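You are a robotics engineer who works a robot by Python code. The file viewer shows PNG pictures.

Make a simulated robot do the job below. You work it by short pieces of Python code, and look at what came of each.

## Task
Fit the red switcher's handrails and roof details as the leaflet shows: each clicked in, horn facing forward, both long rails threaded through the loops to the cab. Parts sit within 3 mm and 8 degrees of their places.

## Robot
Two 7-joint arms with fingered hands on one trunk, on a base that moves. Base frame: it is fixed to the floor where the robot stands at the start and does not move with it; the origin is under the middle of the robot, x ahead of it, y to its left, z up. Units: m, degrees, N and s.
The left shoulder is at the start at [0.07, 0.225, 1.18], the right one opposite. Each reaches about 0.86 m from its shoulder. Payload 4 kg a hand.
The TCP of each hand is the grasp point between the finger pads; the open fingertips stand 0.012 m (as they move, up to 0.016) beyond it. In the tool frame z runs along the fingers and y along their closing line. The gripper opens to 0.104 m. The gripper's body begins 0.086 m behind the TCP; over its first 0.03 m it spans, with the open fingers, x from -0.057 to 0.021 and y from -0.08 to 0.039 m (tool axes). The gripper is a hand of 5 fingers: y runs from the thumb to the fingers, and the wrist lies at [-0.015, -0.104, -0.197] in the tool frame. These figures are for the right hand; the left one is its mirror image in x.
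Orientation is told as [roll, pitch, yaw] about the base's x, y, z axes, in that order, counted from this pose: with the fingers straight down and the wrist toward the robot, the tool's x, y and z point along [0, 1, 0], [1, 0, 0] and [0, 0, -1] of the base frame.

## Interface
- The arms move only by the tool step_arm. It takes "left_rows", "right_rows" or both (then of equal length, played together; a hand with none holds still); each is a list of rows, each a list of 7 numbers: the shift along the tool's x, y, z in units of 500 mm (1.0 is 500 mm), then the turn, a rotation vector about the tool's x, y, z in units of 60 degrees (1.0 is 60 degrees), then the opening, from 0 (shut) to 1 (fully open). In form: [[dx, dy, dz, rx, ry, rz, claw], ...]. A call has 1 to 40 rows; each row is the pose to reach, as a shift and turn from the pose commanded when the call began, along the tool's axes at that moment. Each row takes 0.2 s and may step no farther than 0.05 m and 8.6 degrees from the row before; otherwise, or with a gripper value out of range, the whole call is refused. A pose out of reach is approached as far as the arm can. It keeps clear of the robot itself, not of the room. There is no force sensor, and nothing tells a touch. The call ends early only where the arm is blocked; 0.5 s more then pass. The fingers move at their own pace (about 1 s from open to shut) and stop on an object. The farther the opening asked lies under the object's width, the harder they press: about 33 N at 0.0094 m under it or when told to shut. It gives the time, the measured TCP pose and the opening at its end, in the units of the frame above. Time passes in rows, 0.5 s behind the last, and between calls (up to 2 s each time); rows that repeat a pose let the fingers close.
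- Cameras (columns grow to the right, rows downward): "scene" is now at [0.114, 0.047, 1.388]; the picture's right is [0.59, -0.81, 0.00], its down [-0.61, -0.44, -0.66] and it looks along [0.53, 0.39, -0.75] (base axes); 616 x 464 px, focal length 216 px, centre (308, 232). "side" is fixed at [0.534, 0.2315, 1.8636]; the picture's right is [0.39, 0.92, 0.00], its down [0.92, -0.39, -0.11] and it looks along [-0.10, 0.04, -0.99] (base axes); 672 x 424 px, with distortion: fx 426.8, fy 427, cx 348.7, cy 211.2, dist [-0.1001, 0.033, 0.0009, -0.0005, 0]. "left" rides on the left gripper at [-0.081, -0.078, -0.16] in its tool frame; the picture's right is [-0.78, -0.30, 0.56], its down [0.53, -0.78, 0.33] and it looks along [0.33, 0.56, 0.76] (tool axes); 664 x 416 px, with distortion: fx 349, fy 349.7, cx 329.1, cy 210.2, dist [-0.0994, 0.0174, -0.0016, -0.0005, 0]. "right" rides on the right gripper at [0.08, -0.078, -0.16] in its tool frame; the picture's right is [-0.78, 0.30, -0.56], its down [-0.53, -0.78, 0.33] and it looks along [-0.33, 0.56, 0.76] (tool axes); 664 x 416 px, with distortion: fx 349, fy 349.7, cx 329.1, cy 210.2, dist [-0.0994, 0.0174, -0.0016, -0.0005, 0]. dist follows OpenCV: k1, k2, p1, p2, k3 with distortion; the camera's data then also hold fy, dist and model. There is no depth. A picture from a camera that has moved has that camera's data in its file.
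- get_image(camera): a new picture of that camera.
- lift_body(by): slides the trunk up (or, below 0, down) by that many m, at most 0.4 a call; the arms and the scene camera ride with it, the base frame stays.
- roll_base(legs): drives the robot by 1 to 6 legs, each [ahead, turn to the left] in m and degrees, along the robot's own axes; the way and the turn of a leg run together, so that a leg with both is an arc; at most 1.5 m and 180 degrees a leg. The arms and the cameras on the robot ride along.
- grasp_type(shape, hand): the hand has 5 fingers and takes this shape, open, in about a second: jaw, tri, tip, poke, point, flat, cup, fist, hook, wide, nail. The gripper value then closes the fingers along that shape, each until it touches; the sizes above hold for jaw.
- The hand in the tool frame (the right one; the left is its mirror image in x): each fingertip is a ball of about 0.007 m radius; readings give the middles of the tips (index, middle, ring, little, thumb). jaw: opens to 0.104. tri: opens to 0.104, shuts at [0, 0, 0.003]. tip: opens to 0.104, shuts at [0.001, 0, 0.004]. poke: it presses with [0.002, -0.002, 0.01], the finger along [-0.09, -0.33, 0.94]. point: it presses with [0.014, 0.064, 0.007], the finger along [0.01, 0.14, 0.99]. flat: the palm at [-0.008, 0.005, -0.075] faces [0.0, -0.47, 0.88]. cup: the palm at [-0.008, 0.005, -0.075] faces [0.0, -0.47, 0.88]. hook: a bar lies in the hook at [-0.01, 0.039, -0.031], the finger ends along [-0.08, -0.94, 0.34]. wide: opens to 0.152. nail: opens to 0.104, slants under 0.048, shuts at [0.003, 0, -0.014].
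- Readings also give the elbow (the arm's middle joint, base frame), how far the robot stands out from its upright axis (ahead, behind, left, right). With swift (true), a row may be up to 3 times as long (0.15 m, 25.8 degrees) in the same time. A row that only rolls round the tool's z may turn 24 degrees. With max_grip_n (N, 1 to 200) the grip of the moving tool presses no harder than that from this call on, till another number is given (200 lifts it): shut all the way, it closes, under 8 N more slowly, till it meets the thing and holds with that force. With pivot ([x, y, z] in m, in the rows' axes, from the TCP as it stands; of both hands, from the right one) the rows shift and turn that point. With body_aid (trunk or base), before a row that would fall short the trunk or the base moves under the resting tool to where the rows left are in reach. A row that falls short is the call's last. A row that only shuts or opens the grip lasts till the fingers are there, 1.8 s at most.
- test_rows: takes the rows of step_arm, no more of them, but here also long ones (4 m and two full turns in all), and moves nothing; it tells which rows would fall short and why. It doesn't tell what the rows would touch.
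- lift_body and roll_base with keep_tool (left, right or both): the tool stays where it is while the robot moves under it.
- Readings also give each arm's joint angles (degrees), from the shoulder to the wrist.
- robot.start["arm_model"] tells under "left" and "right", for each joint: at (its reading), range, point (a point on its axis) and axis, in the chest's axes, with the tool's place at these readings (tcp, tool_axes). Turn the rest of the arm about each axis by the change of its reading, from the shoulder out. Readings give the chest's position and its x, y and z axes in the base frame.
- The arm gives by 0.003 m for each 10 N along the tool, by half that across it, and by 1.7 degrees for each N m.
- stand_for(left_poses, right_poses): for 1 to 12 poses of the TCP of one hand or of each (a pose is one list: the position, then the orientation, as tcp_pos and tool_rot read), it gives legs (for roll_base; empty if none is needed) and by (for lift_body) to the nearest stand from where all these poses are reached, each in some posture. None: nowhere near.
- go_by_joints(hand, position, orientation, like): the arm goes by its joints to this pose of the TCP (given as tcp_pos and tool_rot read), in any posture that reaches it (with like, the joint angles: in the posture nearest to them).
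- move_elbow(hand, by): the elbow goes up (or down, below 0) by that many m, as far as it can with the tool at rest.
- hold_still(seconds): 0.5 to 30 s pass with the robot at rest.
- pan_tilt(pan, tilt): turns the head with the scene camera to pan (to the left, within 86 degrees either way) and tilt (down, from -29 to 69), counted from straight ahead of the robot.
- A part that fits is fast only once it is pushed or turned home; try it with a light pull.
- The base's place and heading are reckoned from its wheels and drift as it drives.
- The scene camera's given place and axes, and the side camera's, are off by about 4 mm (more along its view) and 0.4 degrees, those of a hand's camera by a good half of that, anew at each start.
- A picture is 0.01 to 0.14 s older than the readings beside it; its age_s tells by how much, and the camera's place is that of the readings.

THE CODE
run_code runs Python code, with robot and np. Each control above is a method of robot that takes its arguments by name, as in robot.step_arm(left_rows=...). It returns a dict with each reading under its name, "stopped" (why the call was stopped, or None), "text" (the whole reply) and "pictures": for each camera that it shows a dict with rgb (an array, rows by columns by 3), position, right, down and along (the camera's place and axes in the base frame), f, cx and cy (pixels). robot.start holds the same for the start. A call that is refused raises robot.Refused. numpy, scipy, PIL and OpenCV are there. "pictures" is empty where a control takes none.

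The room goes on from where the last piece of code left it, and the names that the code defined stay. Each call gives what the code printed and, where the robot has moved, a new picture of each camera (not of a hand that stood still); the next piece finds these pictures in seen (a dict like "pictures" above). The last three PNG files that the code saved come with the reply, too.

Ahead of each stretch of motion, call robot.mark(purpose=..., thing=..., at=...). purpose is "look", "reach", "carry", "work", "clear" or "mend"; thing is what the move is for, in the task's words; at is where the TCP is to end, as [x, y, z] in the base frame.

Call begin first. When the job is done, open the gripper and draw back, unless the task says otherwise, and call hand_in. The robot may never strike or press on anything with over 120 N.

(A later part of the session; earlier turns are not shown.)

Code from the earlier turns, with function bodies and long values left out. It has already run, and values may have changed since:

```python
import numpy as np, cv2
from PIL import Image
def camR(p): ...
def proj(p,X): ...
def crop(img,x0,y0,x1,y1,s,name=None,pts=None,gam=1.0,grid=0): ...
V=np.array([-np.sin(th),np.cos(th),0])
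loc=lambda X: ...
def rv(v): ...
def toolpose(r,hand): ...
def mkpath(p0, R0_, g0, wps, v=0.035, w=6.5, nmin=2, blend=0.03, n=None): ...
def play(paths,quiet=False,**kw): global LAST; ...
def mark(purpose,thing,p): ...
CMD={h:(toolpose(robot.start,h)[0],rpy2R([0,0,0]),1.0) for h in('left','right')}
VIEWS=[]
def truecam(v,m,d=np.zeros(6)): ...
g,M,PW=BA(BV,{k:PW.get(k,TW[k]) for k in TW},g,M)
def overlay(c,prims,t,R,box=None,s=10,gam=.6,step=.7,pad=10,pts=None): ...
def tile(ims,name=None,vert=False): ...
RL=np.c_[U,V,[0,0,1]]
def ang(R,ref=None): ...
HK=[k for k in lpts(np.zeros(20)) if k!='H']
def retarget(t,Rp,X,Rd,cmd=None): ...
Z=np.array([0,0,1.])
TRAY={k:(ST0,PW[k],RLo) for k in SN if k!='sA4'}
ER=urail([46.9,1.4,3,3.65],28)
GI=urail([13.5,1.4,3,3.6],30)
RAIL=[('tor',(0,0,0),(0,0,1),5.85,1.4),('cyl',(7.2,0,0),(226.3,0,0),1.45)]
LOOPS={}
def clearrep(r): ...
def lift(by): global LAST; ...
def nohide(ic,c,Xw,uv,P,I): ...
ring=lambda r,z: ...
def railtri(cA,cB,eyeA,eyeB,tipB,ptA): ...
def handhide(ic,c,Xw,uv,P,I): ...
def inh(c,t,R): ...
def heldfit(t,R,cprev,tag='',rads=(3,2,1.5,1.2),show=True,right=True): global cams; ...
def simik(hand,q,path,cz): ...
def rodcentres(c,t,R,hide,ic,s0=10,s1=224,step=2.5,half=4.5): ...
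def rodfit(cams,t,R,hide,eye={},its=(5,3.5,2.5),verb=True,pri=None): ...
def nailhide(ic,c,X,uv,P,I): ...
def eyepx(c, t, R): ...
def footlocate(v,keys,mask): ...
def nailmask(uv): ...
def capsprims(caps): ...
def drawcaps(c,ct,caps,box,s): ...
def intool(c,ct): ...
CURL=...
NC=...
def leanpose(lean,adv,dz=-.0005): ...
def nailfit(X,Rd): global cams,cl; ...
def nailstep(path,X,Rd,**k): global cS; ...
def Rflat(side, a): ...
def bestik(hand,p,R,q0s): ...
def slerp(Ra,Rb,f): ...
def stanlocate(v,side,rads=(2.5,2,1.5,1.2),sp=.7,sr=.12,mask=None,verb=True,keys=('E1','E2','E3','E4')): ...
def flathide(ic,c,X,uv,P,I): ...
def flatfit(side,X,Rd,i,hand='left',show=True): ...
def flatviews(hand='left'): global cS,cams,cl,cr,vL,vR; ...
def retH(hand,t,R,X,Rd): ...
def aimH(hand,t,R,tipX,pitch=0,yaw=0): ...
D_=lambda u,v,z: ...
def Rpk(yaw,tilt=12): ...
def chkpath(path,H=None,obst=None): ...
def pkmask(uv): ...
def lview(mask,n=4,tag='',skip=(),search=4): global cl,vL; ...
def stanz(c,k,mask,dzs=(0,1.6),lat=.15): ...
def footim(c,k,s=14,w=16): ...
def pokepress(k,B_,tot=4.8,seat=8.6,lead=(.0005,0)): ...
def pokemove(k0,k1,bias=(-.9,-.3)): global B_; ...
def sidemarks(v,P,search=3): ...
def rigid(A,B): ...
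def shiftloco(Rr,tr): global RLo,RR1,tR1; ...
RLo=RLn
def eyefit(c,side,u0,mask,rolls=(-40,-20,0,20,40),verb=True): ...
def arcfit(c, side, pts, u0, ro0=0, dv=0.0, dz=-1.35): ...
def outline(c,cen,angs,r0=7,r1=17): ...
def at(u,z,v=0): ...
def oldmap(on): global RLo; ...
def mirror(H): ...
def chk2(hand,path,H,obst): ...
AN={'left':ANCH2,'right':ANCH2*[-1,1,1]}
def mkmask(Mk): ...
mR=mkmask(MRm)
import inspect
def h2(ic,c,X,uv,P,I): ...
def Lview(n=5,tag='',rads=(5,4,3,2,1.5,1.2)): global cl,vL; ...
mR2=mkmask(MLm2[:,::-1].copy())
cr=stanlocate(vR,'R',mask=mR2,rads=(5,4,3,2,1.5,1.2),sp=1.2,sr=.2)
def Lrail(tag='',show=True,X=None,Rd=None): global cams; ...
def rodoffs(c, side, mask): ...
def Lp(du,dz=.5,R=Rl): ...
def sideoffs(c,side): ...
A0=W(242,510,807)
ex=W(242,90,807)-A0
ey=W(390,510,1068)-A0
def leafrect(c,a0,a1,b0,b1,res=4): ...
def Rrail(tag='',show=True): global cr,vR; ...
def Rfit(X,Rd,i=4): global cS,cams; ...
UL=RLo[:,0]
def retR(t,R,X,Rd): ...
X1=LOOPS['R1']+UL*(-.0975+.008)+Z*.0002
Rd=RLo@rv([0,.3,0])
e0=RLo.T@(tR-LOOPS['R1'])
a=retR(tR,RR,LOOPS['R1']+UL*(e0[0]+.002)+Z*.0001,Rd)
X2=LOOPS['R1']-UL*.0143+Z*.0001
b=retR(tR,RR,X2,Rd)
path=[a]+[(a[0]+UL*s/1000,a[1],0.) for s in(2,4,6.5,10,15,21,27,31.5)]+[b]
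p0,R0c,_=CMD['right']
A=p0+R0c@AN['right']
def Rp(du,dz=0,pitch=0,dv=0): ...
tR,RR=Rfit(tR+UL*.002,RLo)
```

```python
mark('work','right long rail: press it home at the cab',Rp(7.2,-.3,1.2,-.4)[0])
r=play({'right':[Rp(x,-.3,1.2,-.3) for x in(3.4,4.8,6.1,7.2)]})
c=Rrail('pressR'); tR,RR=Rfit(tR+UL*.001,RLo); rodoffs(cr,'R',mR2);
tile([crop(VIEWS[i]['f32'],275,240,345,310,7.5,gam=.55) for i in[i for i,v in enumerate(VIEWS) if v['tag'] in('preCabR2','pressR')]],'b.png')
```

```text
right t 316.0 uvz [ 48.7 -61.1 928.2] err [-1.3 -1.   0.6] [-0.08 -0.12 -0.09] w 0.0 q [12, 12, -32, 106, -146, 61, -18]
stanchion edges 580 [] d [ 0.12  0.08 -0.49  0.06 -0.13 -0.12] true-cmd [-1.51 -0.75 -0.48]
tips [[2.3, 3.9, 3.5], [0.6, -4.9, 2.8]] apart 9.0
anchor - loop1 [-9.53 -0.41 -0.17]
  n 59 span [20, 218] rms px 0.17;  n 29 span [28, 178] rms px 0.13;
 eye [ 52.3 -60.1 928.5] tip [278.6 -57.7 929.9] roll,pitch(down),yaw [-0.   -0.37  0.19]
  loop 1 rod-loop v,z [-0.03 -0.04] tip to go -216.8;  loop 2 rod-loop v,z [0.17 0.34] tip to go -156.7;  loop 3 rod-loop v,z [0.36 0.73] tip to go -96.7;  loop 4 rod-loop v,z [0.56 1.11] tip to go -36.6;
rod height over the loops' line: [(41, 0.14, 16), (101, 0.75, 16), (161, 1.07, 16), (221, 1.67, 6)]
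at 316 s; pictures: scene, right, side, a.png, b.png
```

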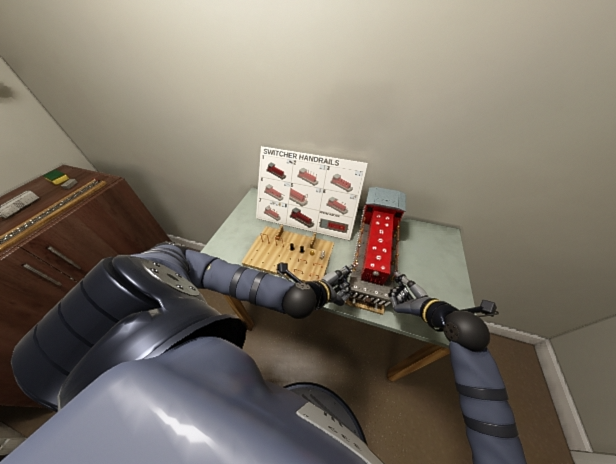

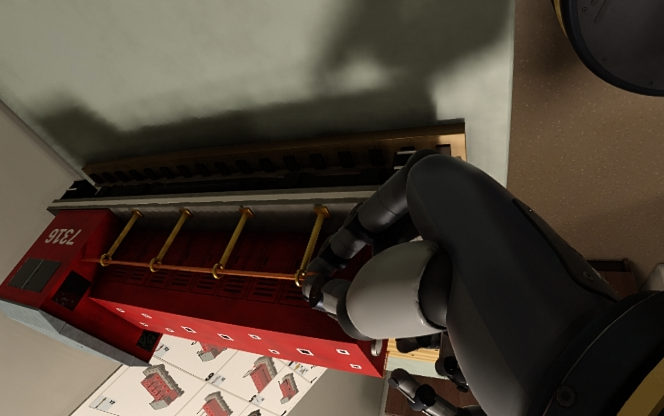

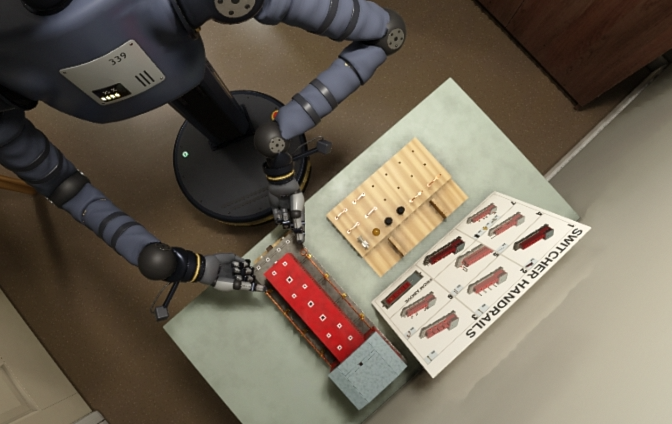

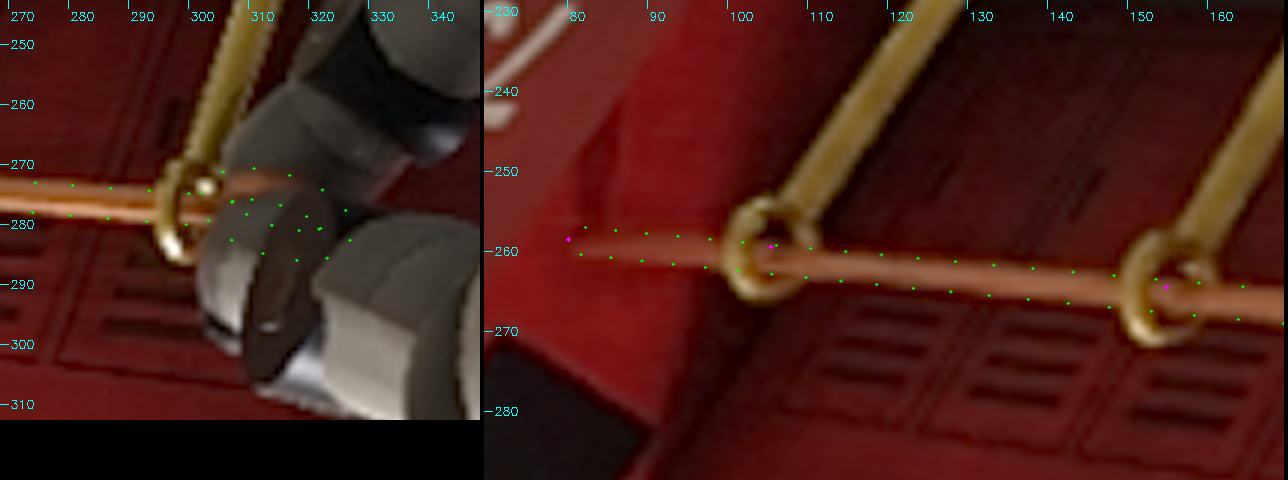

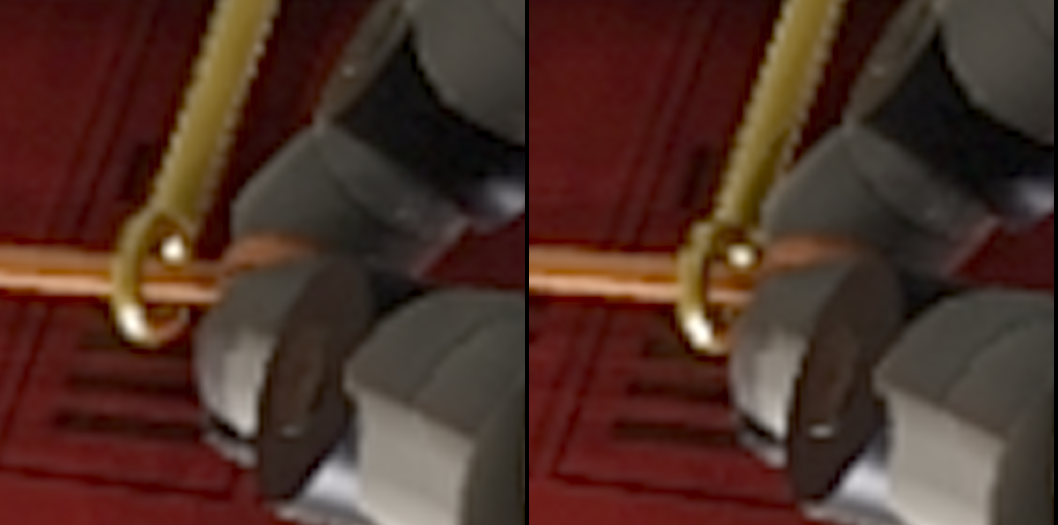

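```python
cand=[]
for i,v in enumerate(VIEWS):
    if v['cam']=='side' or v['cam']=='scene': continue
    c=v.get('c') or truecam(v,M[v['cam']])
    ok=True
    for a_,b_ in((.69,.06),(.97,.06),(.69,.23),(.97,.23)):
        X=A0+a_*ex+b_*ey; Xc=camR(c)@(X-c['position'])
        if Xc[2]<.05 or np.hypot(*Xc[:2])/Xc[2]>1.4: ok=False; break
        uv=proj(c,X)[0]
        if not(2<uv[0]<662 and 2<uv[1]<414): ok=False; break
    if not ok: continue
    X=A0+.88*ex+.15*ey; uv=proj(c,X)[0]; J=np.c_[proj(c,X+ex/420)[0]-uv,proj(c,X+ey/300)[0]-uv]
    cand.append((round(float(np.linalg.norm(J[:,0])),2),round(float(np.linalg.norm(J[:,1])),2),i))
cand.sort(reverse=True); print(cand[:40])
ims=[leafrect(VIEWS[i].get('c') or truecam(VIEWS[i],M[VIEWS[i]['cam']]),.66,1.,.03,.26,3.5) for _,_,i in cand[:24]]
Image.fromarray(np.vstack([np.hstack(ims[k*4:k*4+4]) for k in range(len(ims)//4)])).save('a.png')
```

```text
[(1.56, 1.45, 121), (1.44, 1.2, 97), (1.07, 1.06, 78), (1.06, 1.05, 79), (1.03, 0.98, 77), (1.02, 0.98, 75), (1.02, 0.96, 76), (0.99, 0.97, 85), (0.99, 0.97, 84), (0.98, 0.95, 83), (0.97, 0.93, 82), (0.94, 0.93, 81), (0.89, 0.94, 89), (0.89, 0.93, 90), (0.89, 0.92, 88), (0.87, 0.89, 87), (0.85, 0.91, 96), (0.85, 0.91, 95), (0.84, 0.9, 94), (0.83, 0.88, 93), (0.81, 0.85, 92), (0.61, 0.88, 11), (0.6, 0.9, 13), (0.6, 0.87, 9), (0.59, 0.89, 19), (0.59, 0.89, 15), (0.59, 0.88, 17), (0.57, 0.84, 30), (0.57, 0.82, 26), (0.57, 0.78, 41), (0.57, 0.78, 39), (0.57, 0.78, 37), (0.57, 0.76, 58), (0.57, 0.75, 60), (0.57, 0.75, 56), (0.57, 0.74, 54), (0.56, 0.83, 32), (0.56, 0.82, 28), (0.56, 0.79, 49), (0.56, 0.79, 47)]
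at 316 s; pictures: a.png
```

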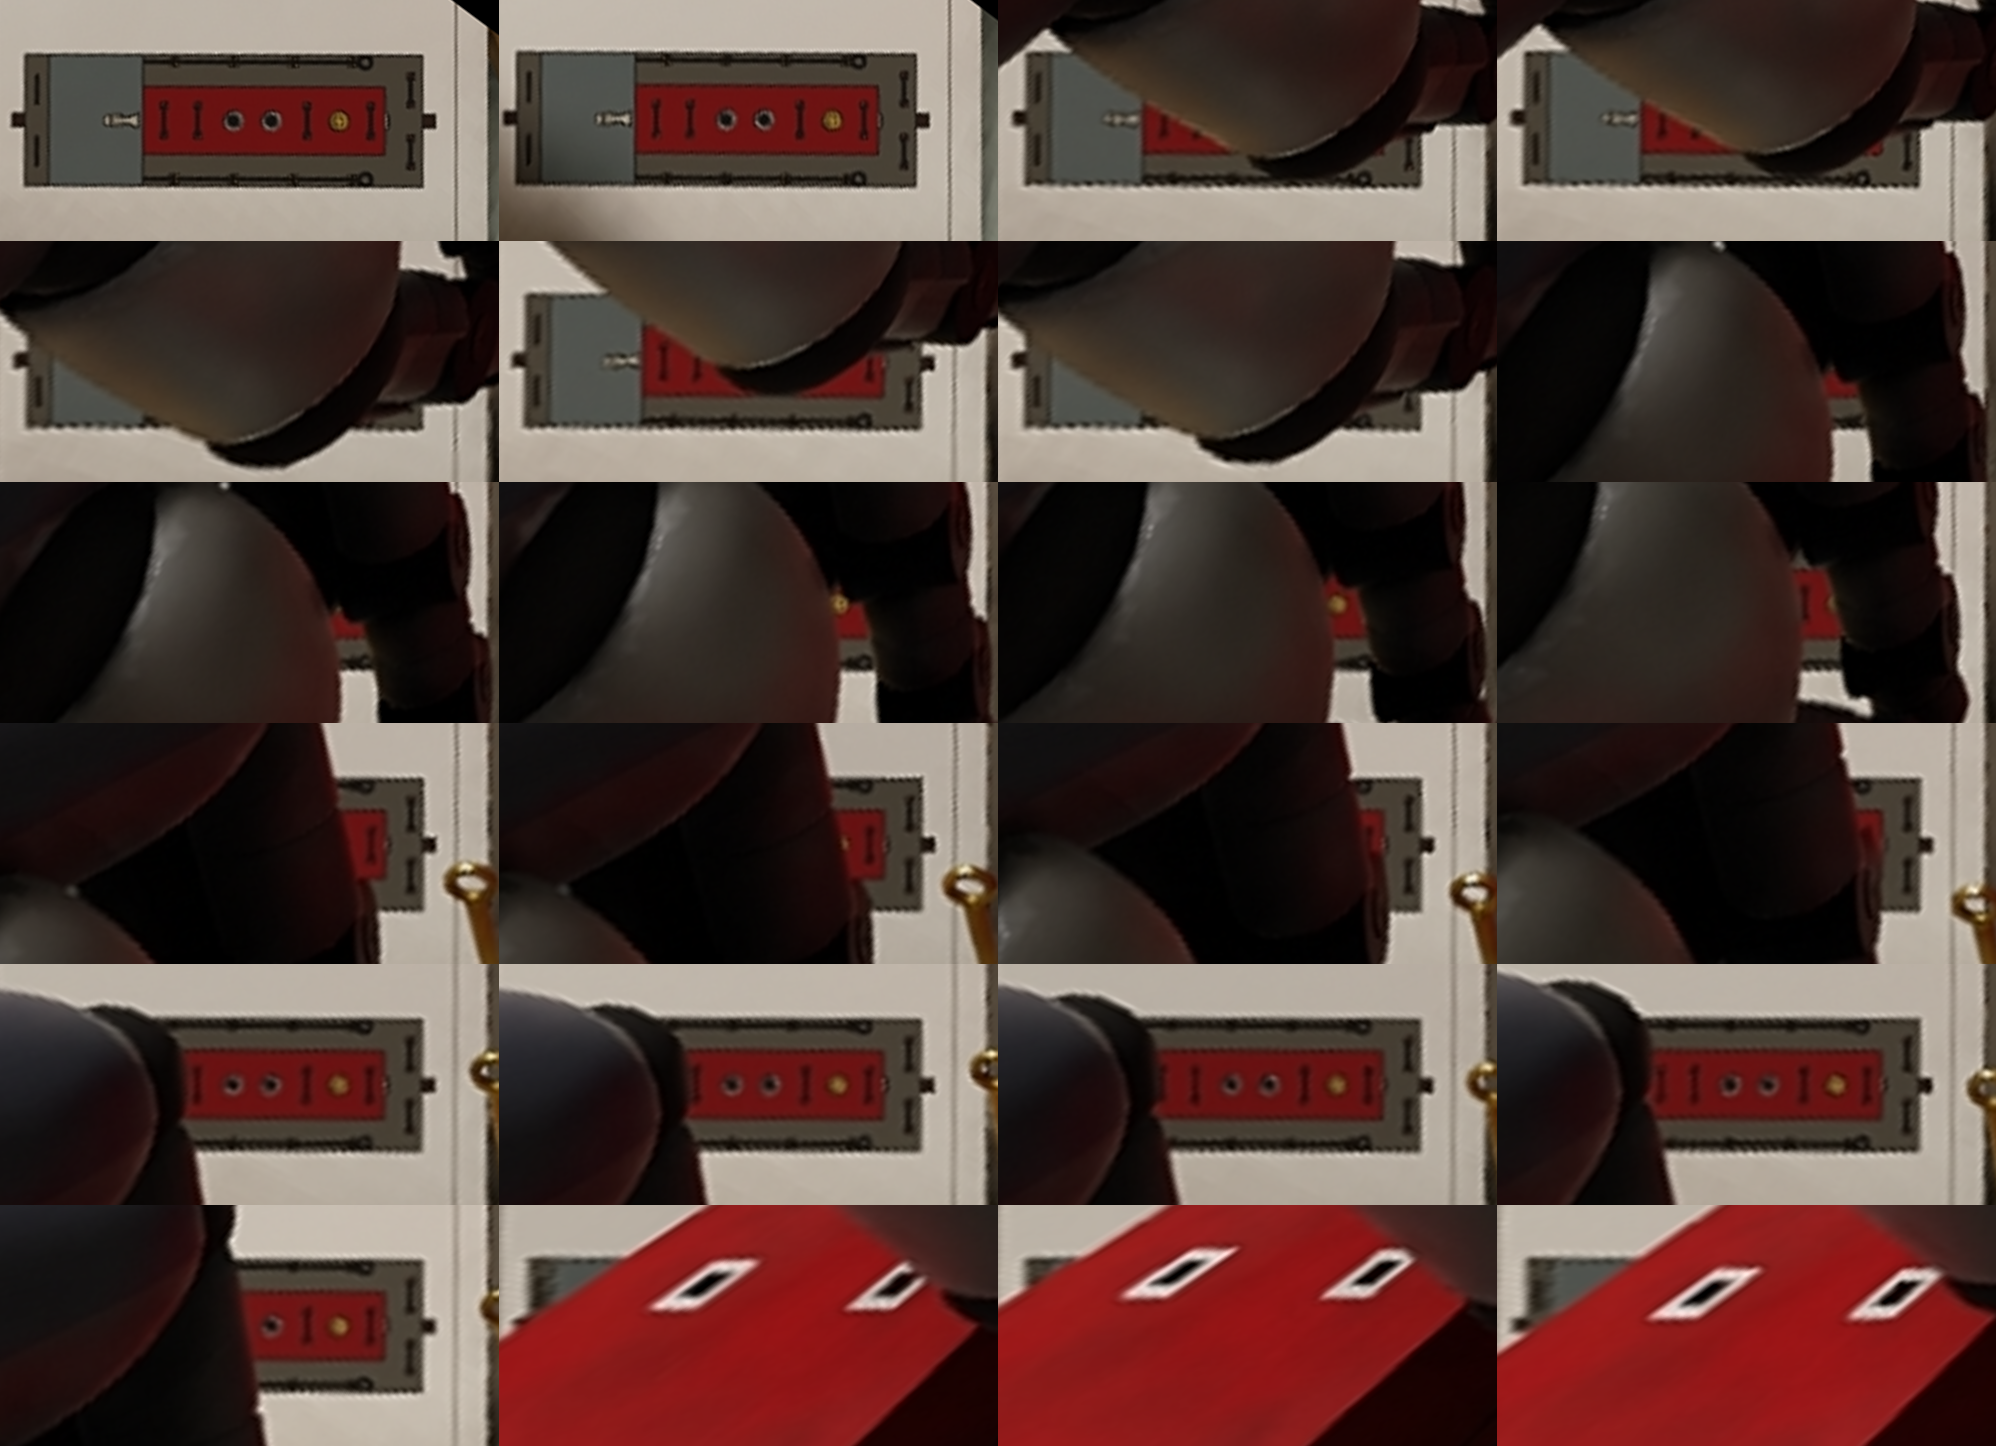

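```python
def leafrectf(c,a0,a1,b0,b1,res):
    nx=int((a1-a0)*420*res); ny=int((b1-b0)*300*res)
    aa,bb=np.meshgrid(np.linspace(a0,a1,nx),np.linspace(b1,b0,ny)); X=A0+aa.reshape(-1,1)*ex+bb.reshape(-1,1)*ey
    uv=proj(c,X).astype(np.float32).reshape(ny,nx,2); return cv2.remap(c['f32'].astype(np.float32),uv[...,0],uv[...,1],cv2.INTER_CUBIC)
ids=[121,120,117,101,97]
R_=[leafrectf(VIEWS[i].get('c') or truecam(VIEWS[i],M['left']),.73,.96,.065,.225,14) for i in ids]
acc=[R_[0]]
for im in R_[1:]:
    w=np.eye(2,3,dtype=np.float32); g0=cv2.GaussianBlur(R_[0].mean(2),(0,0),6); g1=cv2.GaussianBlur(im.mean(2),(0,0),6)
    sh,_=cv2.phaseCorrelate(g0,g1); w[:,2]=sh
    cc,w=cv2.findTransformECC(g0,g1,w,cv2.MOTION_AFFINE,(3,100,1e-6),None,5); print(round(cc,3),w.round(3).tolist())
    acc.append(cv2.warpAffine(im,w,im.shape[1::-1],flags=cv2.INTER_CUBIC|cv2.WARP_INVERSE_MAP))
TOPV=np.mean(acc,0); Image.fromarray((255*np.clip(TOPV/150,0,1)**.8).astype(np.uint8)).save('a.png'); print(TOPV.shape)
```

```text
0.958 [[0.9919999837875366, 0.04100000113248825, -14.302000045776367], [0.0020000000949949026, 0.9929999709129333, 16.865999221801758]]
0.964 [[0.9959999918937683, 0.03799999877810478, -17.108999252319336], [0.003000000026077032, 0.9959999918937683, -0.9200000166893005]]
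0.998 [[1.0, 0.003000000026077032, -12.156000137329102], [0.0010000000474974513, 1.003000020980835, 1.090999960899353]]
0.997 [[1.003000020980835, -0.0010000000474974513, -26.507999420166016], [0.0020000000949949026, 1.0069999694824219, -8.260000228881836]]
(672, 1352, 3)
at 316 s; pictures: a.png
```

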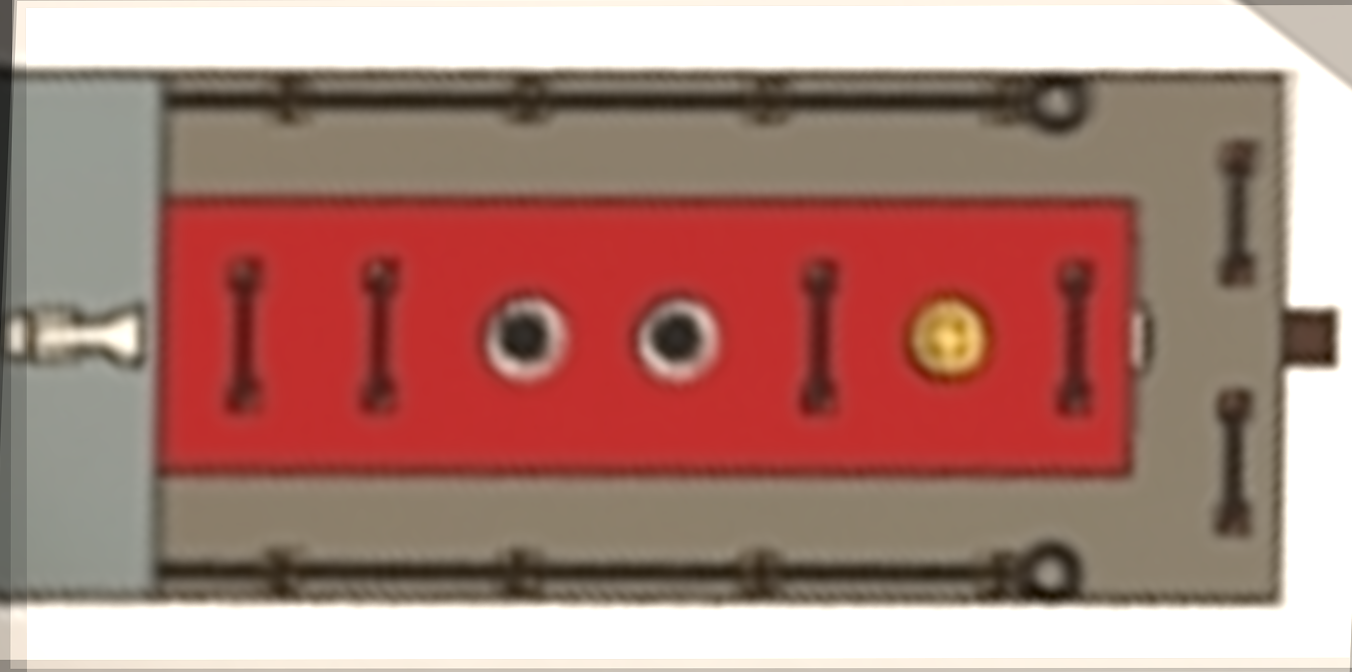

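```python
a=Rp(2.0,-.9,1.2,-.2); b=(a[0]-a[1][:,2]*.03,a[1],.13); mark('clear','right long rail',b[0])
r=play({'right':[Rp(4.5,-.5,1.2,-.3),a,(a[0],a[1],.11),(a[0],a[1],.11)]+mkpath(a[0],a[1],.11,[b],n=5)})
c=Rrail('relR'); rodoffs(cr,'R',mR)
teR,ReR=eyefit(cr,'R',49.,mR,rolls=(-15,0,15))
tile([overlay(cr,RAIL,teR,ReR,box=(255,245,335,315),s=8,step=1.5),crop(cr['f32'],60,225,170,285,8,gam=.6)],'a.png')
for k in('R1','R2','R3','R4'): stanz(cr,k,mR)
print(NC,CURL,ER,GI,sep='\n'); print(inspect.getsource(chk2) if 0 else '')
```

```text
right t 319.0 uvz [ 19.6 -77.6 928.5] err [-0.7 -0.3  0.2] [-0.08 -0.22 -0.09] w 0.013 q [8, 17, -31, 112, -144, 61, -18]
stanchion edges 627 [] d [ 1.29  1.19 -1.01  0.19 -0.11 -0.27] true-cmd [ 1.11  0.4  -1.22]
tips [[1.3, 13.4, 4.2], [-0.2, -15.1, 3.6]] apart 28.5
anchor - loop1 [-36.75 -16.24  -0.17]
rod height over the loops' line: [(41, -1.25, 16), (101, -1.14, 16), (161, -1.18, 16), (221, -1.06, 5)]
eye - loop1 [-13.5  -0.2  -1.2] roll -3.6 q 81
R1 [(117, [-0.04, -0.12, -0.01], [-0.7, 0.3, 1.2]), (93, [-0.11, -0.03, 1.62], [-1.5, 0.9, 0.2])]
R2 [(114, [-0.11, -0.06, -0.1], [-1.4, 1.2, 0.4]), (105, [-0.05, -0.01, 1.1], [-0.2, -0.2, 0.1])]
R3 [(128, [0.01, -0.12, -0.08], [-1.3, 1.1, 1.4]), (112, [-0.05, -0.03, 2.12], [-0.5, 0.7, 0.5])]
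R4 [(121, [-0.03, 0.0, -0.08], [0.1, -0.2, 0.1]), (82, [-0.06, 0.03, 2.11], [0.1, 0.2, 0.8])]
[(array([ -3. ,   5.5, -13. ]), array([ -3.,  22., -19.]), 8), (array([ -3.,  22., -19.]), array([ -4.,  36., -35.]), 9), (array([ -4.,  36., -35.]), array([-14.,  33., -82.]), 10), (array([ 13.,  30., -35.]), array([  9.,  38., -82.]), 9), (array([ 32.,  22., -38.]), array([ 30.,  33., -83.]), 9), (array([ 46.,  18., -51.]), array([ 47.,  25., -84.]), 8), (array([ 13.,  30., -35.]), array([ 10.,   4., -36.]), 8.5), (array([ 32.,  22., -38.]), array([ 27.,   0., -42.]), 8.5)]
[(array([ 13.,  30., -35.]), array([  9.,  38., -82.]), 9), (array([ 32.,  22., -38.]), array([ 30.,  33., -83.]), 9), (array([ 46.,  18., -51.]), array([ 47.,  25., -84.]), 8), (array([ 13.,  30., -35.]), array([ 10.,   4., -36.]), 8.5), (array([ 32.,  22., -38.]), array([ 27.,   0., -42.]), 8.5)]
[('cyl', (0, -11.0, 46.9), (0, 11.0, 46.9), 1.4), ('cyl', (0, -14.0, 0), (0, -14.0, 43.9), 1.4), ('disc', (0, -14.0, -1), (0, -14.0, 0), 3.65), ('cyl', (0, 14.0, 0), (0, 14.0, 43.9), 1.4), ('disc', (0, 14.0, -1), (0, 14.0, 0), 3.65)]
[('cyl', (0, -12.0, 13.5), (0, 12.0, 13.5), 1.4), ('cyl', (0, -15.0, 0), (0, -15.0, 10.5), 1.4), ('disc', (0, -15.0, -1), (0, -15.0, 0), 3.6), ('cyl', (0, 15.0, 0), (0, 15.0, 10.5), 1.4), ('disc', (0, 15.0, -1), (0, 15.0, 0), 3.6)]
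at 319 s; pictures: scene, right, side, a.png
```

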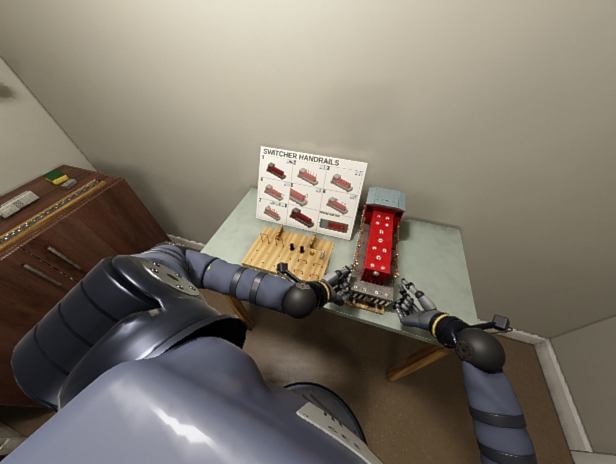

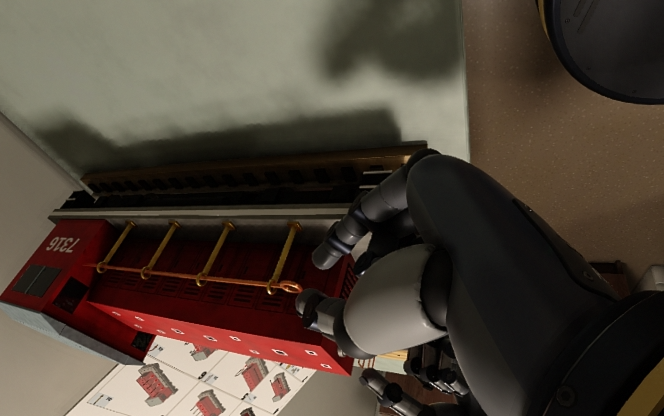

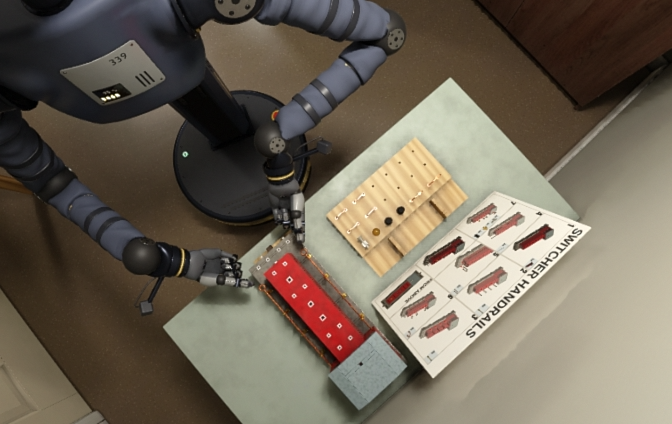

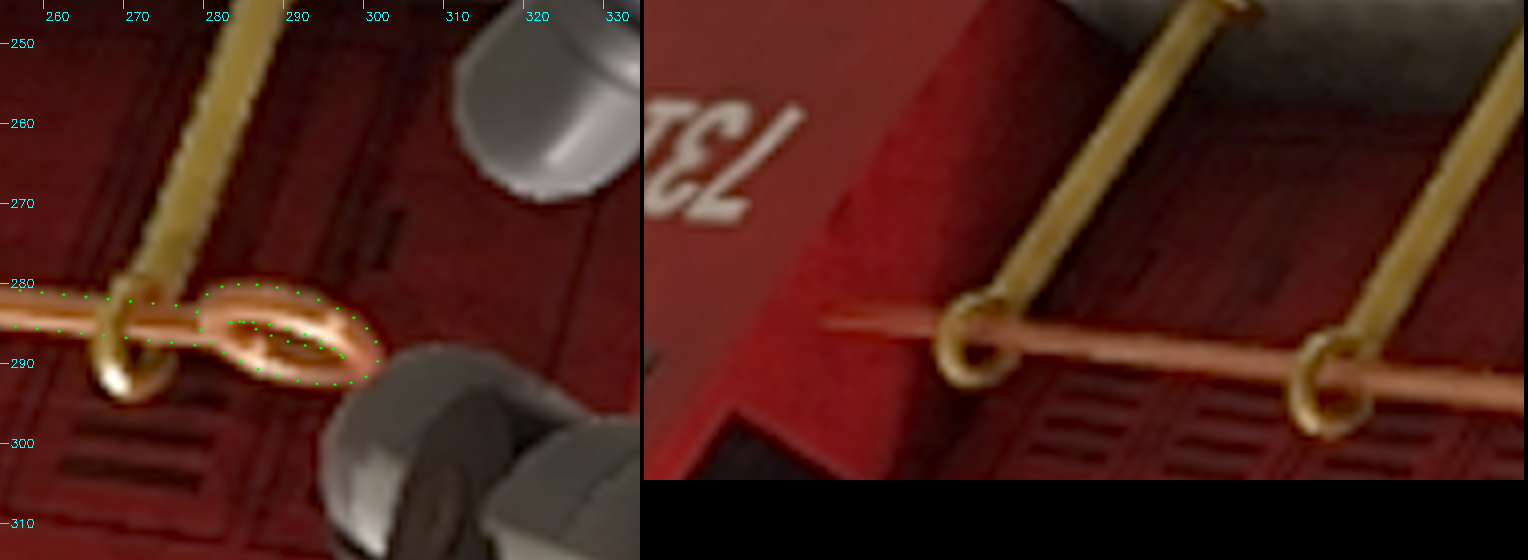

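```python
print([(i,v['cam'],v['tag'],v['read']['time_s'],np.round(np.array(v['read']['left_fingertips'])[[0,4]]*1000,1).tolist()) for i,v in enumerate(VIEWS) if 128<=i<=163 and v['cam']=='left'])
```

```text
[(128, 'left', 'floor1', 196.1, [[-1.1, 55.6, 2.5], [0.2, -54.4, 3.4]]), (130, 'left', 'floor2', 201.2, [[-1.8, 14.0, -14.1], [-0.9, -15.3, -15.1]]), (132, 'left', 'floor3', 203.0, [[-1.8, 14.0, -14.1], [-0.9, -15.3, -15.1]]), (134, 'left', 'floor4', 205.0, [[-3.3, 7.3, -14.2], [-3.5, -8.4, -15.1]]), (135, 'left', 'floor5', 206.5, [[-3.8, 5.3, -12.9], [-1.9, -7.2, -15.0]]), (137, 'left', 'hold', 210.5, [[-3.8, 5.3, -12.9], [-1.9, -7.2, -15.0]]), (139, 'left', 'up1', 214.7, [[-3.8, 5.3, -12.9], [-1.9, -7.2, -15.0]]), (141, 'left', 'pass', 218.2, [[-3.8, 5.3, -12.9], [-1.9, -7.2, -15.0]]), (143, 'left', 'up2', 222.8, [[-3.8, 5.3, -12.9], [-1.9, -7.2, -15.0]]), (146, 'left', 'railL0', 225.9, [[-3.8, 5.3, -12.9], [-1.9, -7.2, -15.0]]), (148, 'left', '', 227.6, [[-3.8, 5.3, -12.9], [-1.9, -7.2, -15.0]]), (151, 'left', '', 229.1, [[-3.8, 5.3, -12.9], [-1.9, -7.2, -15.0]]), (155, 'left', '', 230.9, [[-4.6, 5.2, -13.7], [-2.5, -8.0, -14.8]]), (158, 'left', '', 232.7, [[-4.6, 5.2, -13.7], [-2.5, -8.0, -14.8]]), (161, 'left', '', 234.6, [[-4.0, 13.8, -14.0], [-3.2, -14.0, -15.2]]), (163, 'left', '', 242.0, [[-0.2, 57.5, 1.6], [-1.4, -57.7, 1.5]])]
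at 319 s; pictures: none, as the robot has not moved
```

```python
tile([crop(VIEWS[i]['f32'],250,200,390,320,4.5,gam=.5) for i in(132,158,161)],'a.png')
rs=[i for i in range(146,163) if VIEWS[i]['cam']=='right']; ims=[]
for i in rs[-4:]:
    v=VIEWS[i]; c=v.get('c') or truecam(v,M['right']); p,R=toolpose(v['read'],'left'); q=proj(c,p+R@[0,0,-.03])[0]; ims.append(crop(c['f32'],q[0]-50,q[1]-50,q[0]+50,q[1]+50,4.5,gam=.5))
tile(ims,'b.png')
print([(i,v['tag']) for i,v in enumerate(VIEWS) if v['tag'] in('prerail3','rail2held','rail2lift','hoverA4','preA3','presB4','presB1','overrail')])
Image.fromarray(crop(VIEWS[34]['f32'],200,60,664,416,3,gam=.8)).save('c.png')
```

```text
[(0, 'hoverA4'), (21, 'preA3'), (34, 'presB4'), (91, 'presB1'), (97, 'overrail'), (117, 'prerail3'), (120, 'rail2held'), (121, 'rail2lift')]
at 319 s; pictures: a.png, b.png, c.png
```

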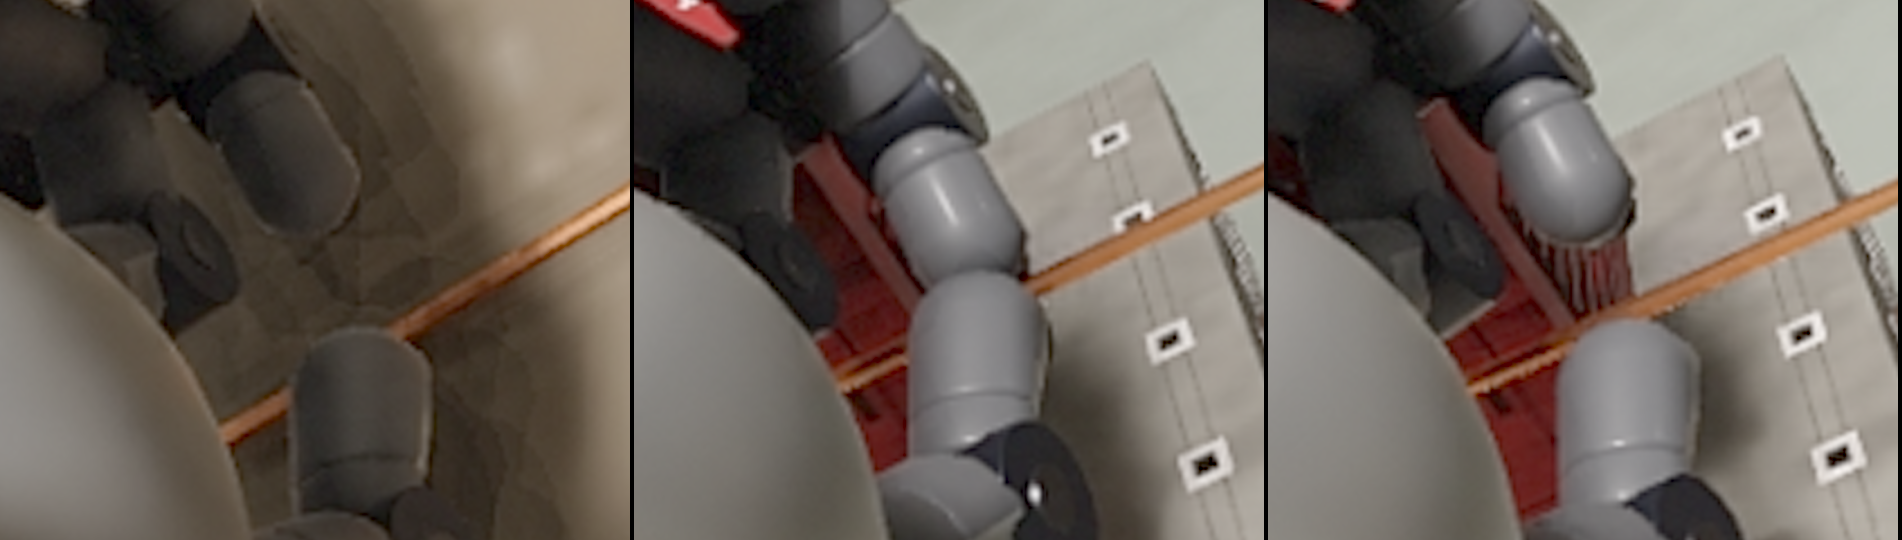

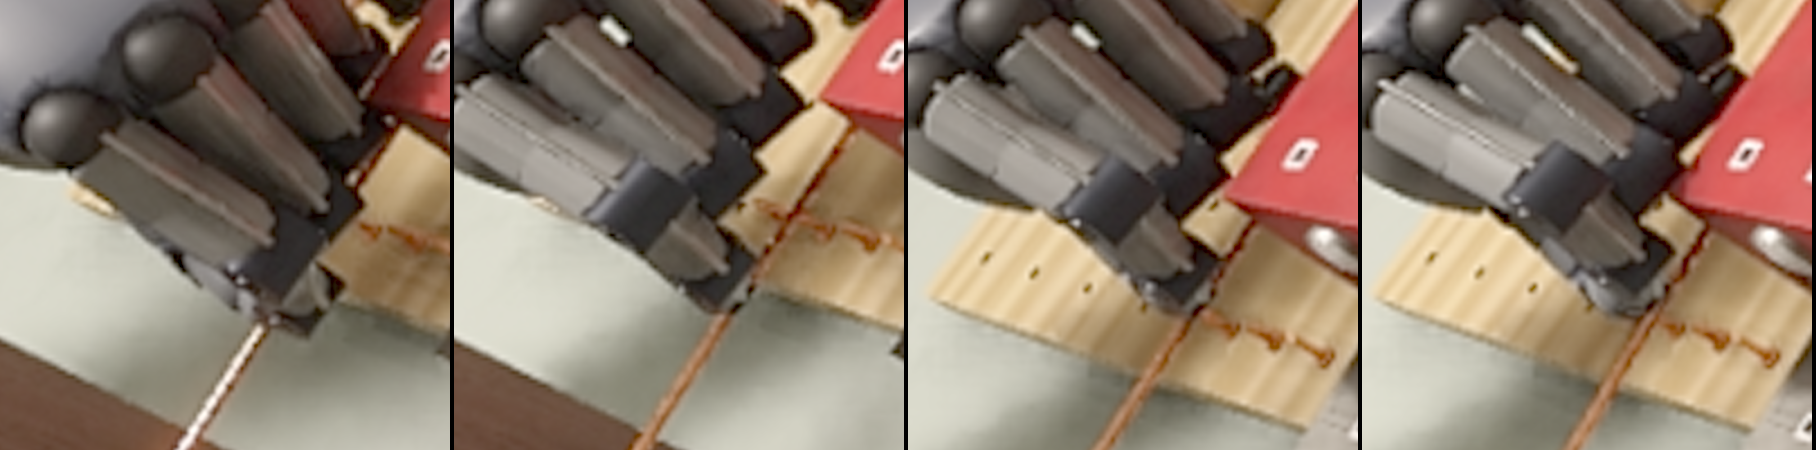

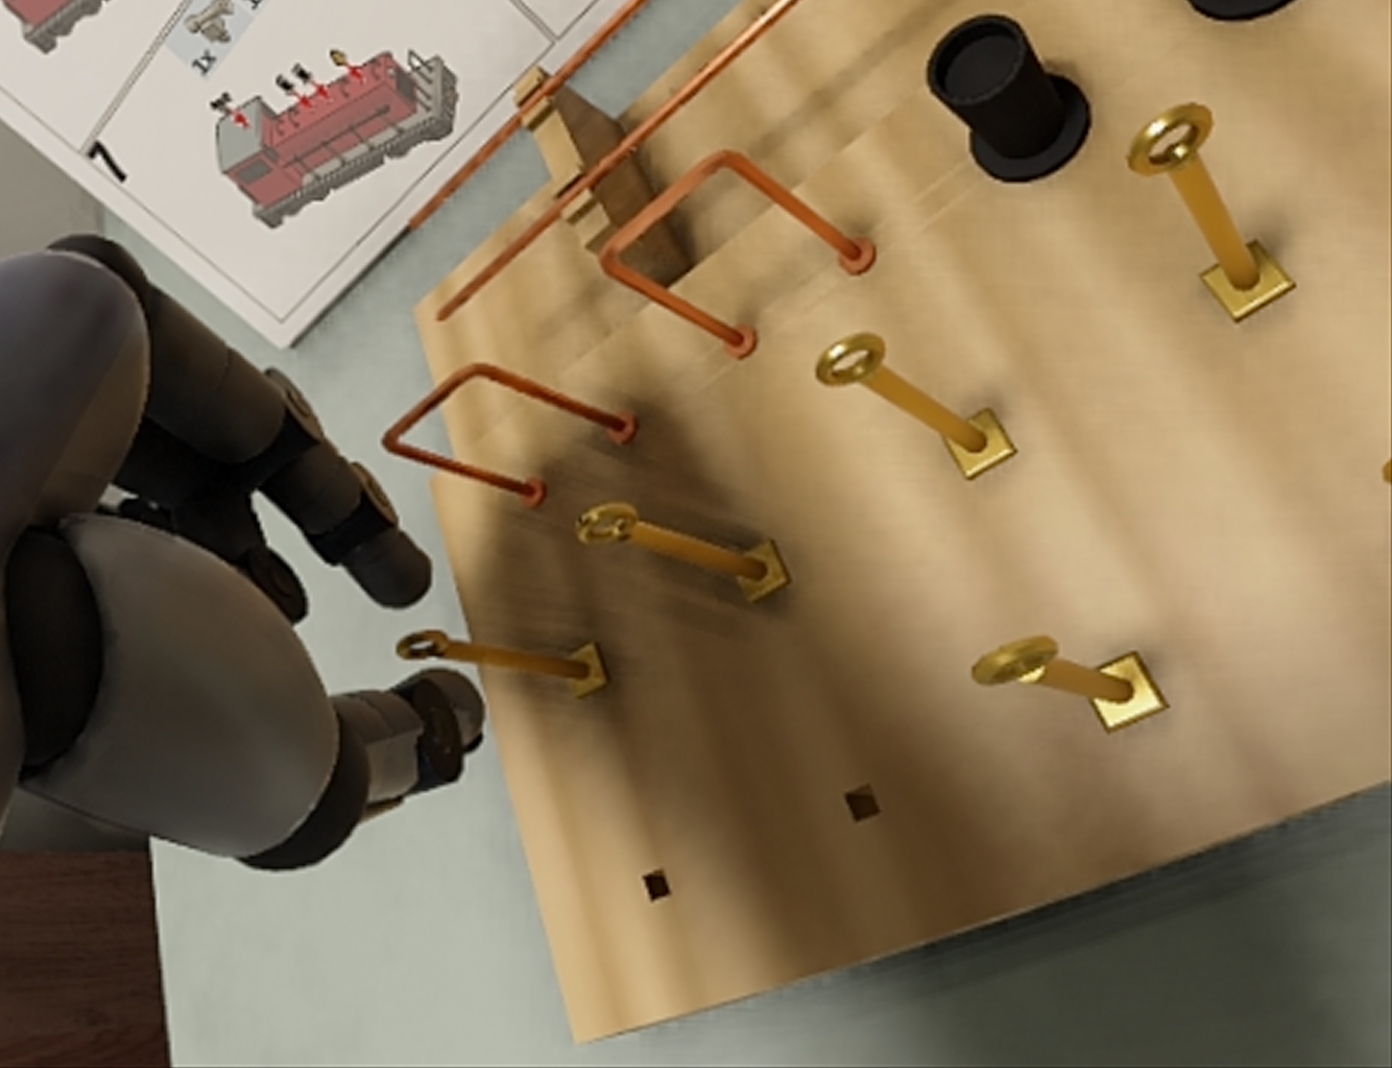

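```python
ims=[]
for i in(34,0,51,117,120):
    v=VIEWS[i]; c=v.get('c') or truecam(v,M['left'])
    for k in('e1',):
        pr,t,R=TRAY[k]; q=proj(c,t+Z*.035)[0]
        if 0<q[0]<664 and 0<q[1]<416: ims.append(crop(c['f32'],q[0]-45,q[1]-45,q[0]+45,q[1]+45,4.2,gam=.8))
tile(ims,'a.png')
bT=np.array([.974,0,-.225]); nT=np.array([.225,0,.974]); yT=np.array([0,1.,0]); NP=np.array([-3,-.9,-8.8])/1000
def Rn(a,yaw=0,Rb=None):
    Rb=RL if Rb is None else Rb; a=np.radians(a); u,v,z=Rb.T
    return rv(yaw*Z)@np.c_[v,np.cos(a)*u+np.sin(a)*z,np.sin(a)*u-np.cos(a)*z]@np.c_[bT,yT,nT].T
def pegs(model,span,L=9.,r=1.4): return model+[('cyl',(0,k*span/2,-1-L),(0,k*span/2,-1),r) for k in(-1,1)]
c=VIEWS[158]['c']; ims=[]
for mod,hb in((pegs(ER,28),.0469),(pegs(GI,30),.0135)):
  for a in(0,20,35):
    Rp_=c['tR']@Rn(a).T@RL; t=c['tp']+c['tR']@NP-Rp_@[0,0,hb]
    ims.append(overlay(c,mod,t,Rp_,box=(260,200,440,380),s=3,step=1.5))
Image.fromarray(np.vstack([np.hstack(ims[:3]),np.hstack(ims[3:])])).save('b.png')
print({k:((loc(t)*1000).round(1).tolist(),ang(R).round(1).tolist()) for k,(p,t,R) in TRAY.items()})
print({k:(loc(PW[k])*1000).round(2).tolist() for k in HK+['H'] if k[0] not in 'LR'},ang(RLo))
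```

```text
{'e1': ([121.6, 346.4, 821.0], [0.0, 0.0, -0.1]), 'e2': ([121.8, 406.5, 821.0], [0.0, 0.0, -0.1]), 'g1': ([31.3, 181.0, 820.8], [0.0, 0.0, -0.1]), 'g2': ([76.9, 181.0, 820.9], [0.0, 0.0, -0.1]), 'g3': ([31.6, 239.3, 820.9], [0.0, 0.0, -0.1]), 'g4': ([76.7, 239.3, 820.8], [0.0, 0.0, -0.1])}
{'G1a': [43.35, 13.92, 953.19], 'G1b': [43.56, -16.11, 953.19], 'G2a': [107.43, 14.36, 953.19], 'G2b': [107.64, -15.66, 953.19], 'G3a': [217.51, 15.13, 953.19], 'G3b': [217.72, -14.9, 953.19], 'G4a': [251.57, 15.37, 953.19], 'G4b': [251.78, -14.66, 953.19], 'E1': [3.09, 43.68, 879.24], 'E2': [3.29, 15.64, 879.24], 'E3': [3.53, -18.38, 879.24], 'E4': [3.72, -46.43, 879.24], 'B': [75.53, -0.87, 953.19], 'S1': [143.64, -0.4, 953.19], 'S2': [181.66, -0.13, 953.19], 'H': [299.76, 0.69, 989.27]} [0.      0.      0.39812]
at 319 s; pictures: a.png, b.png
```

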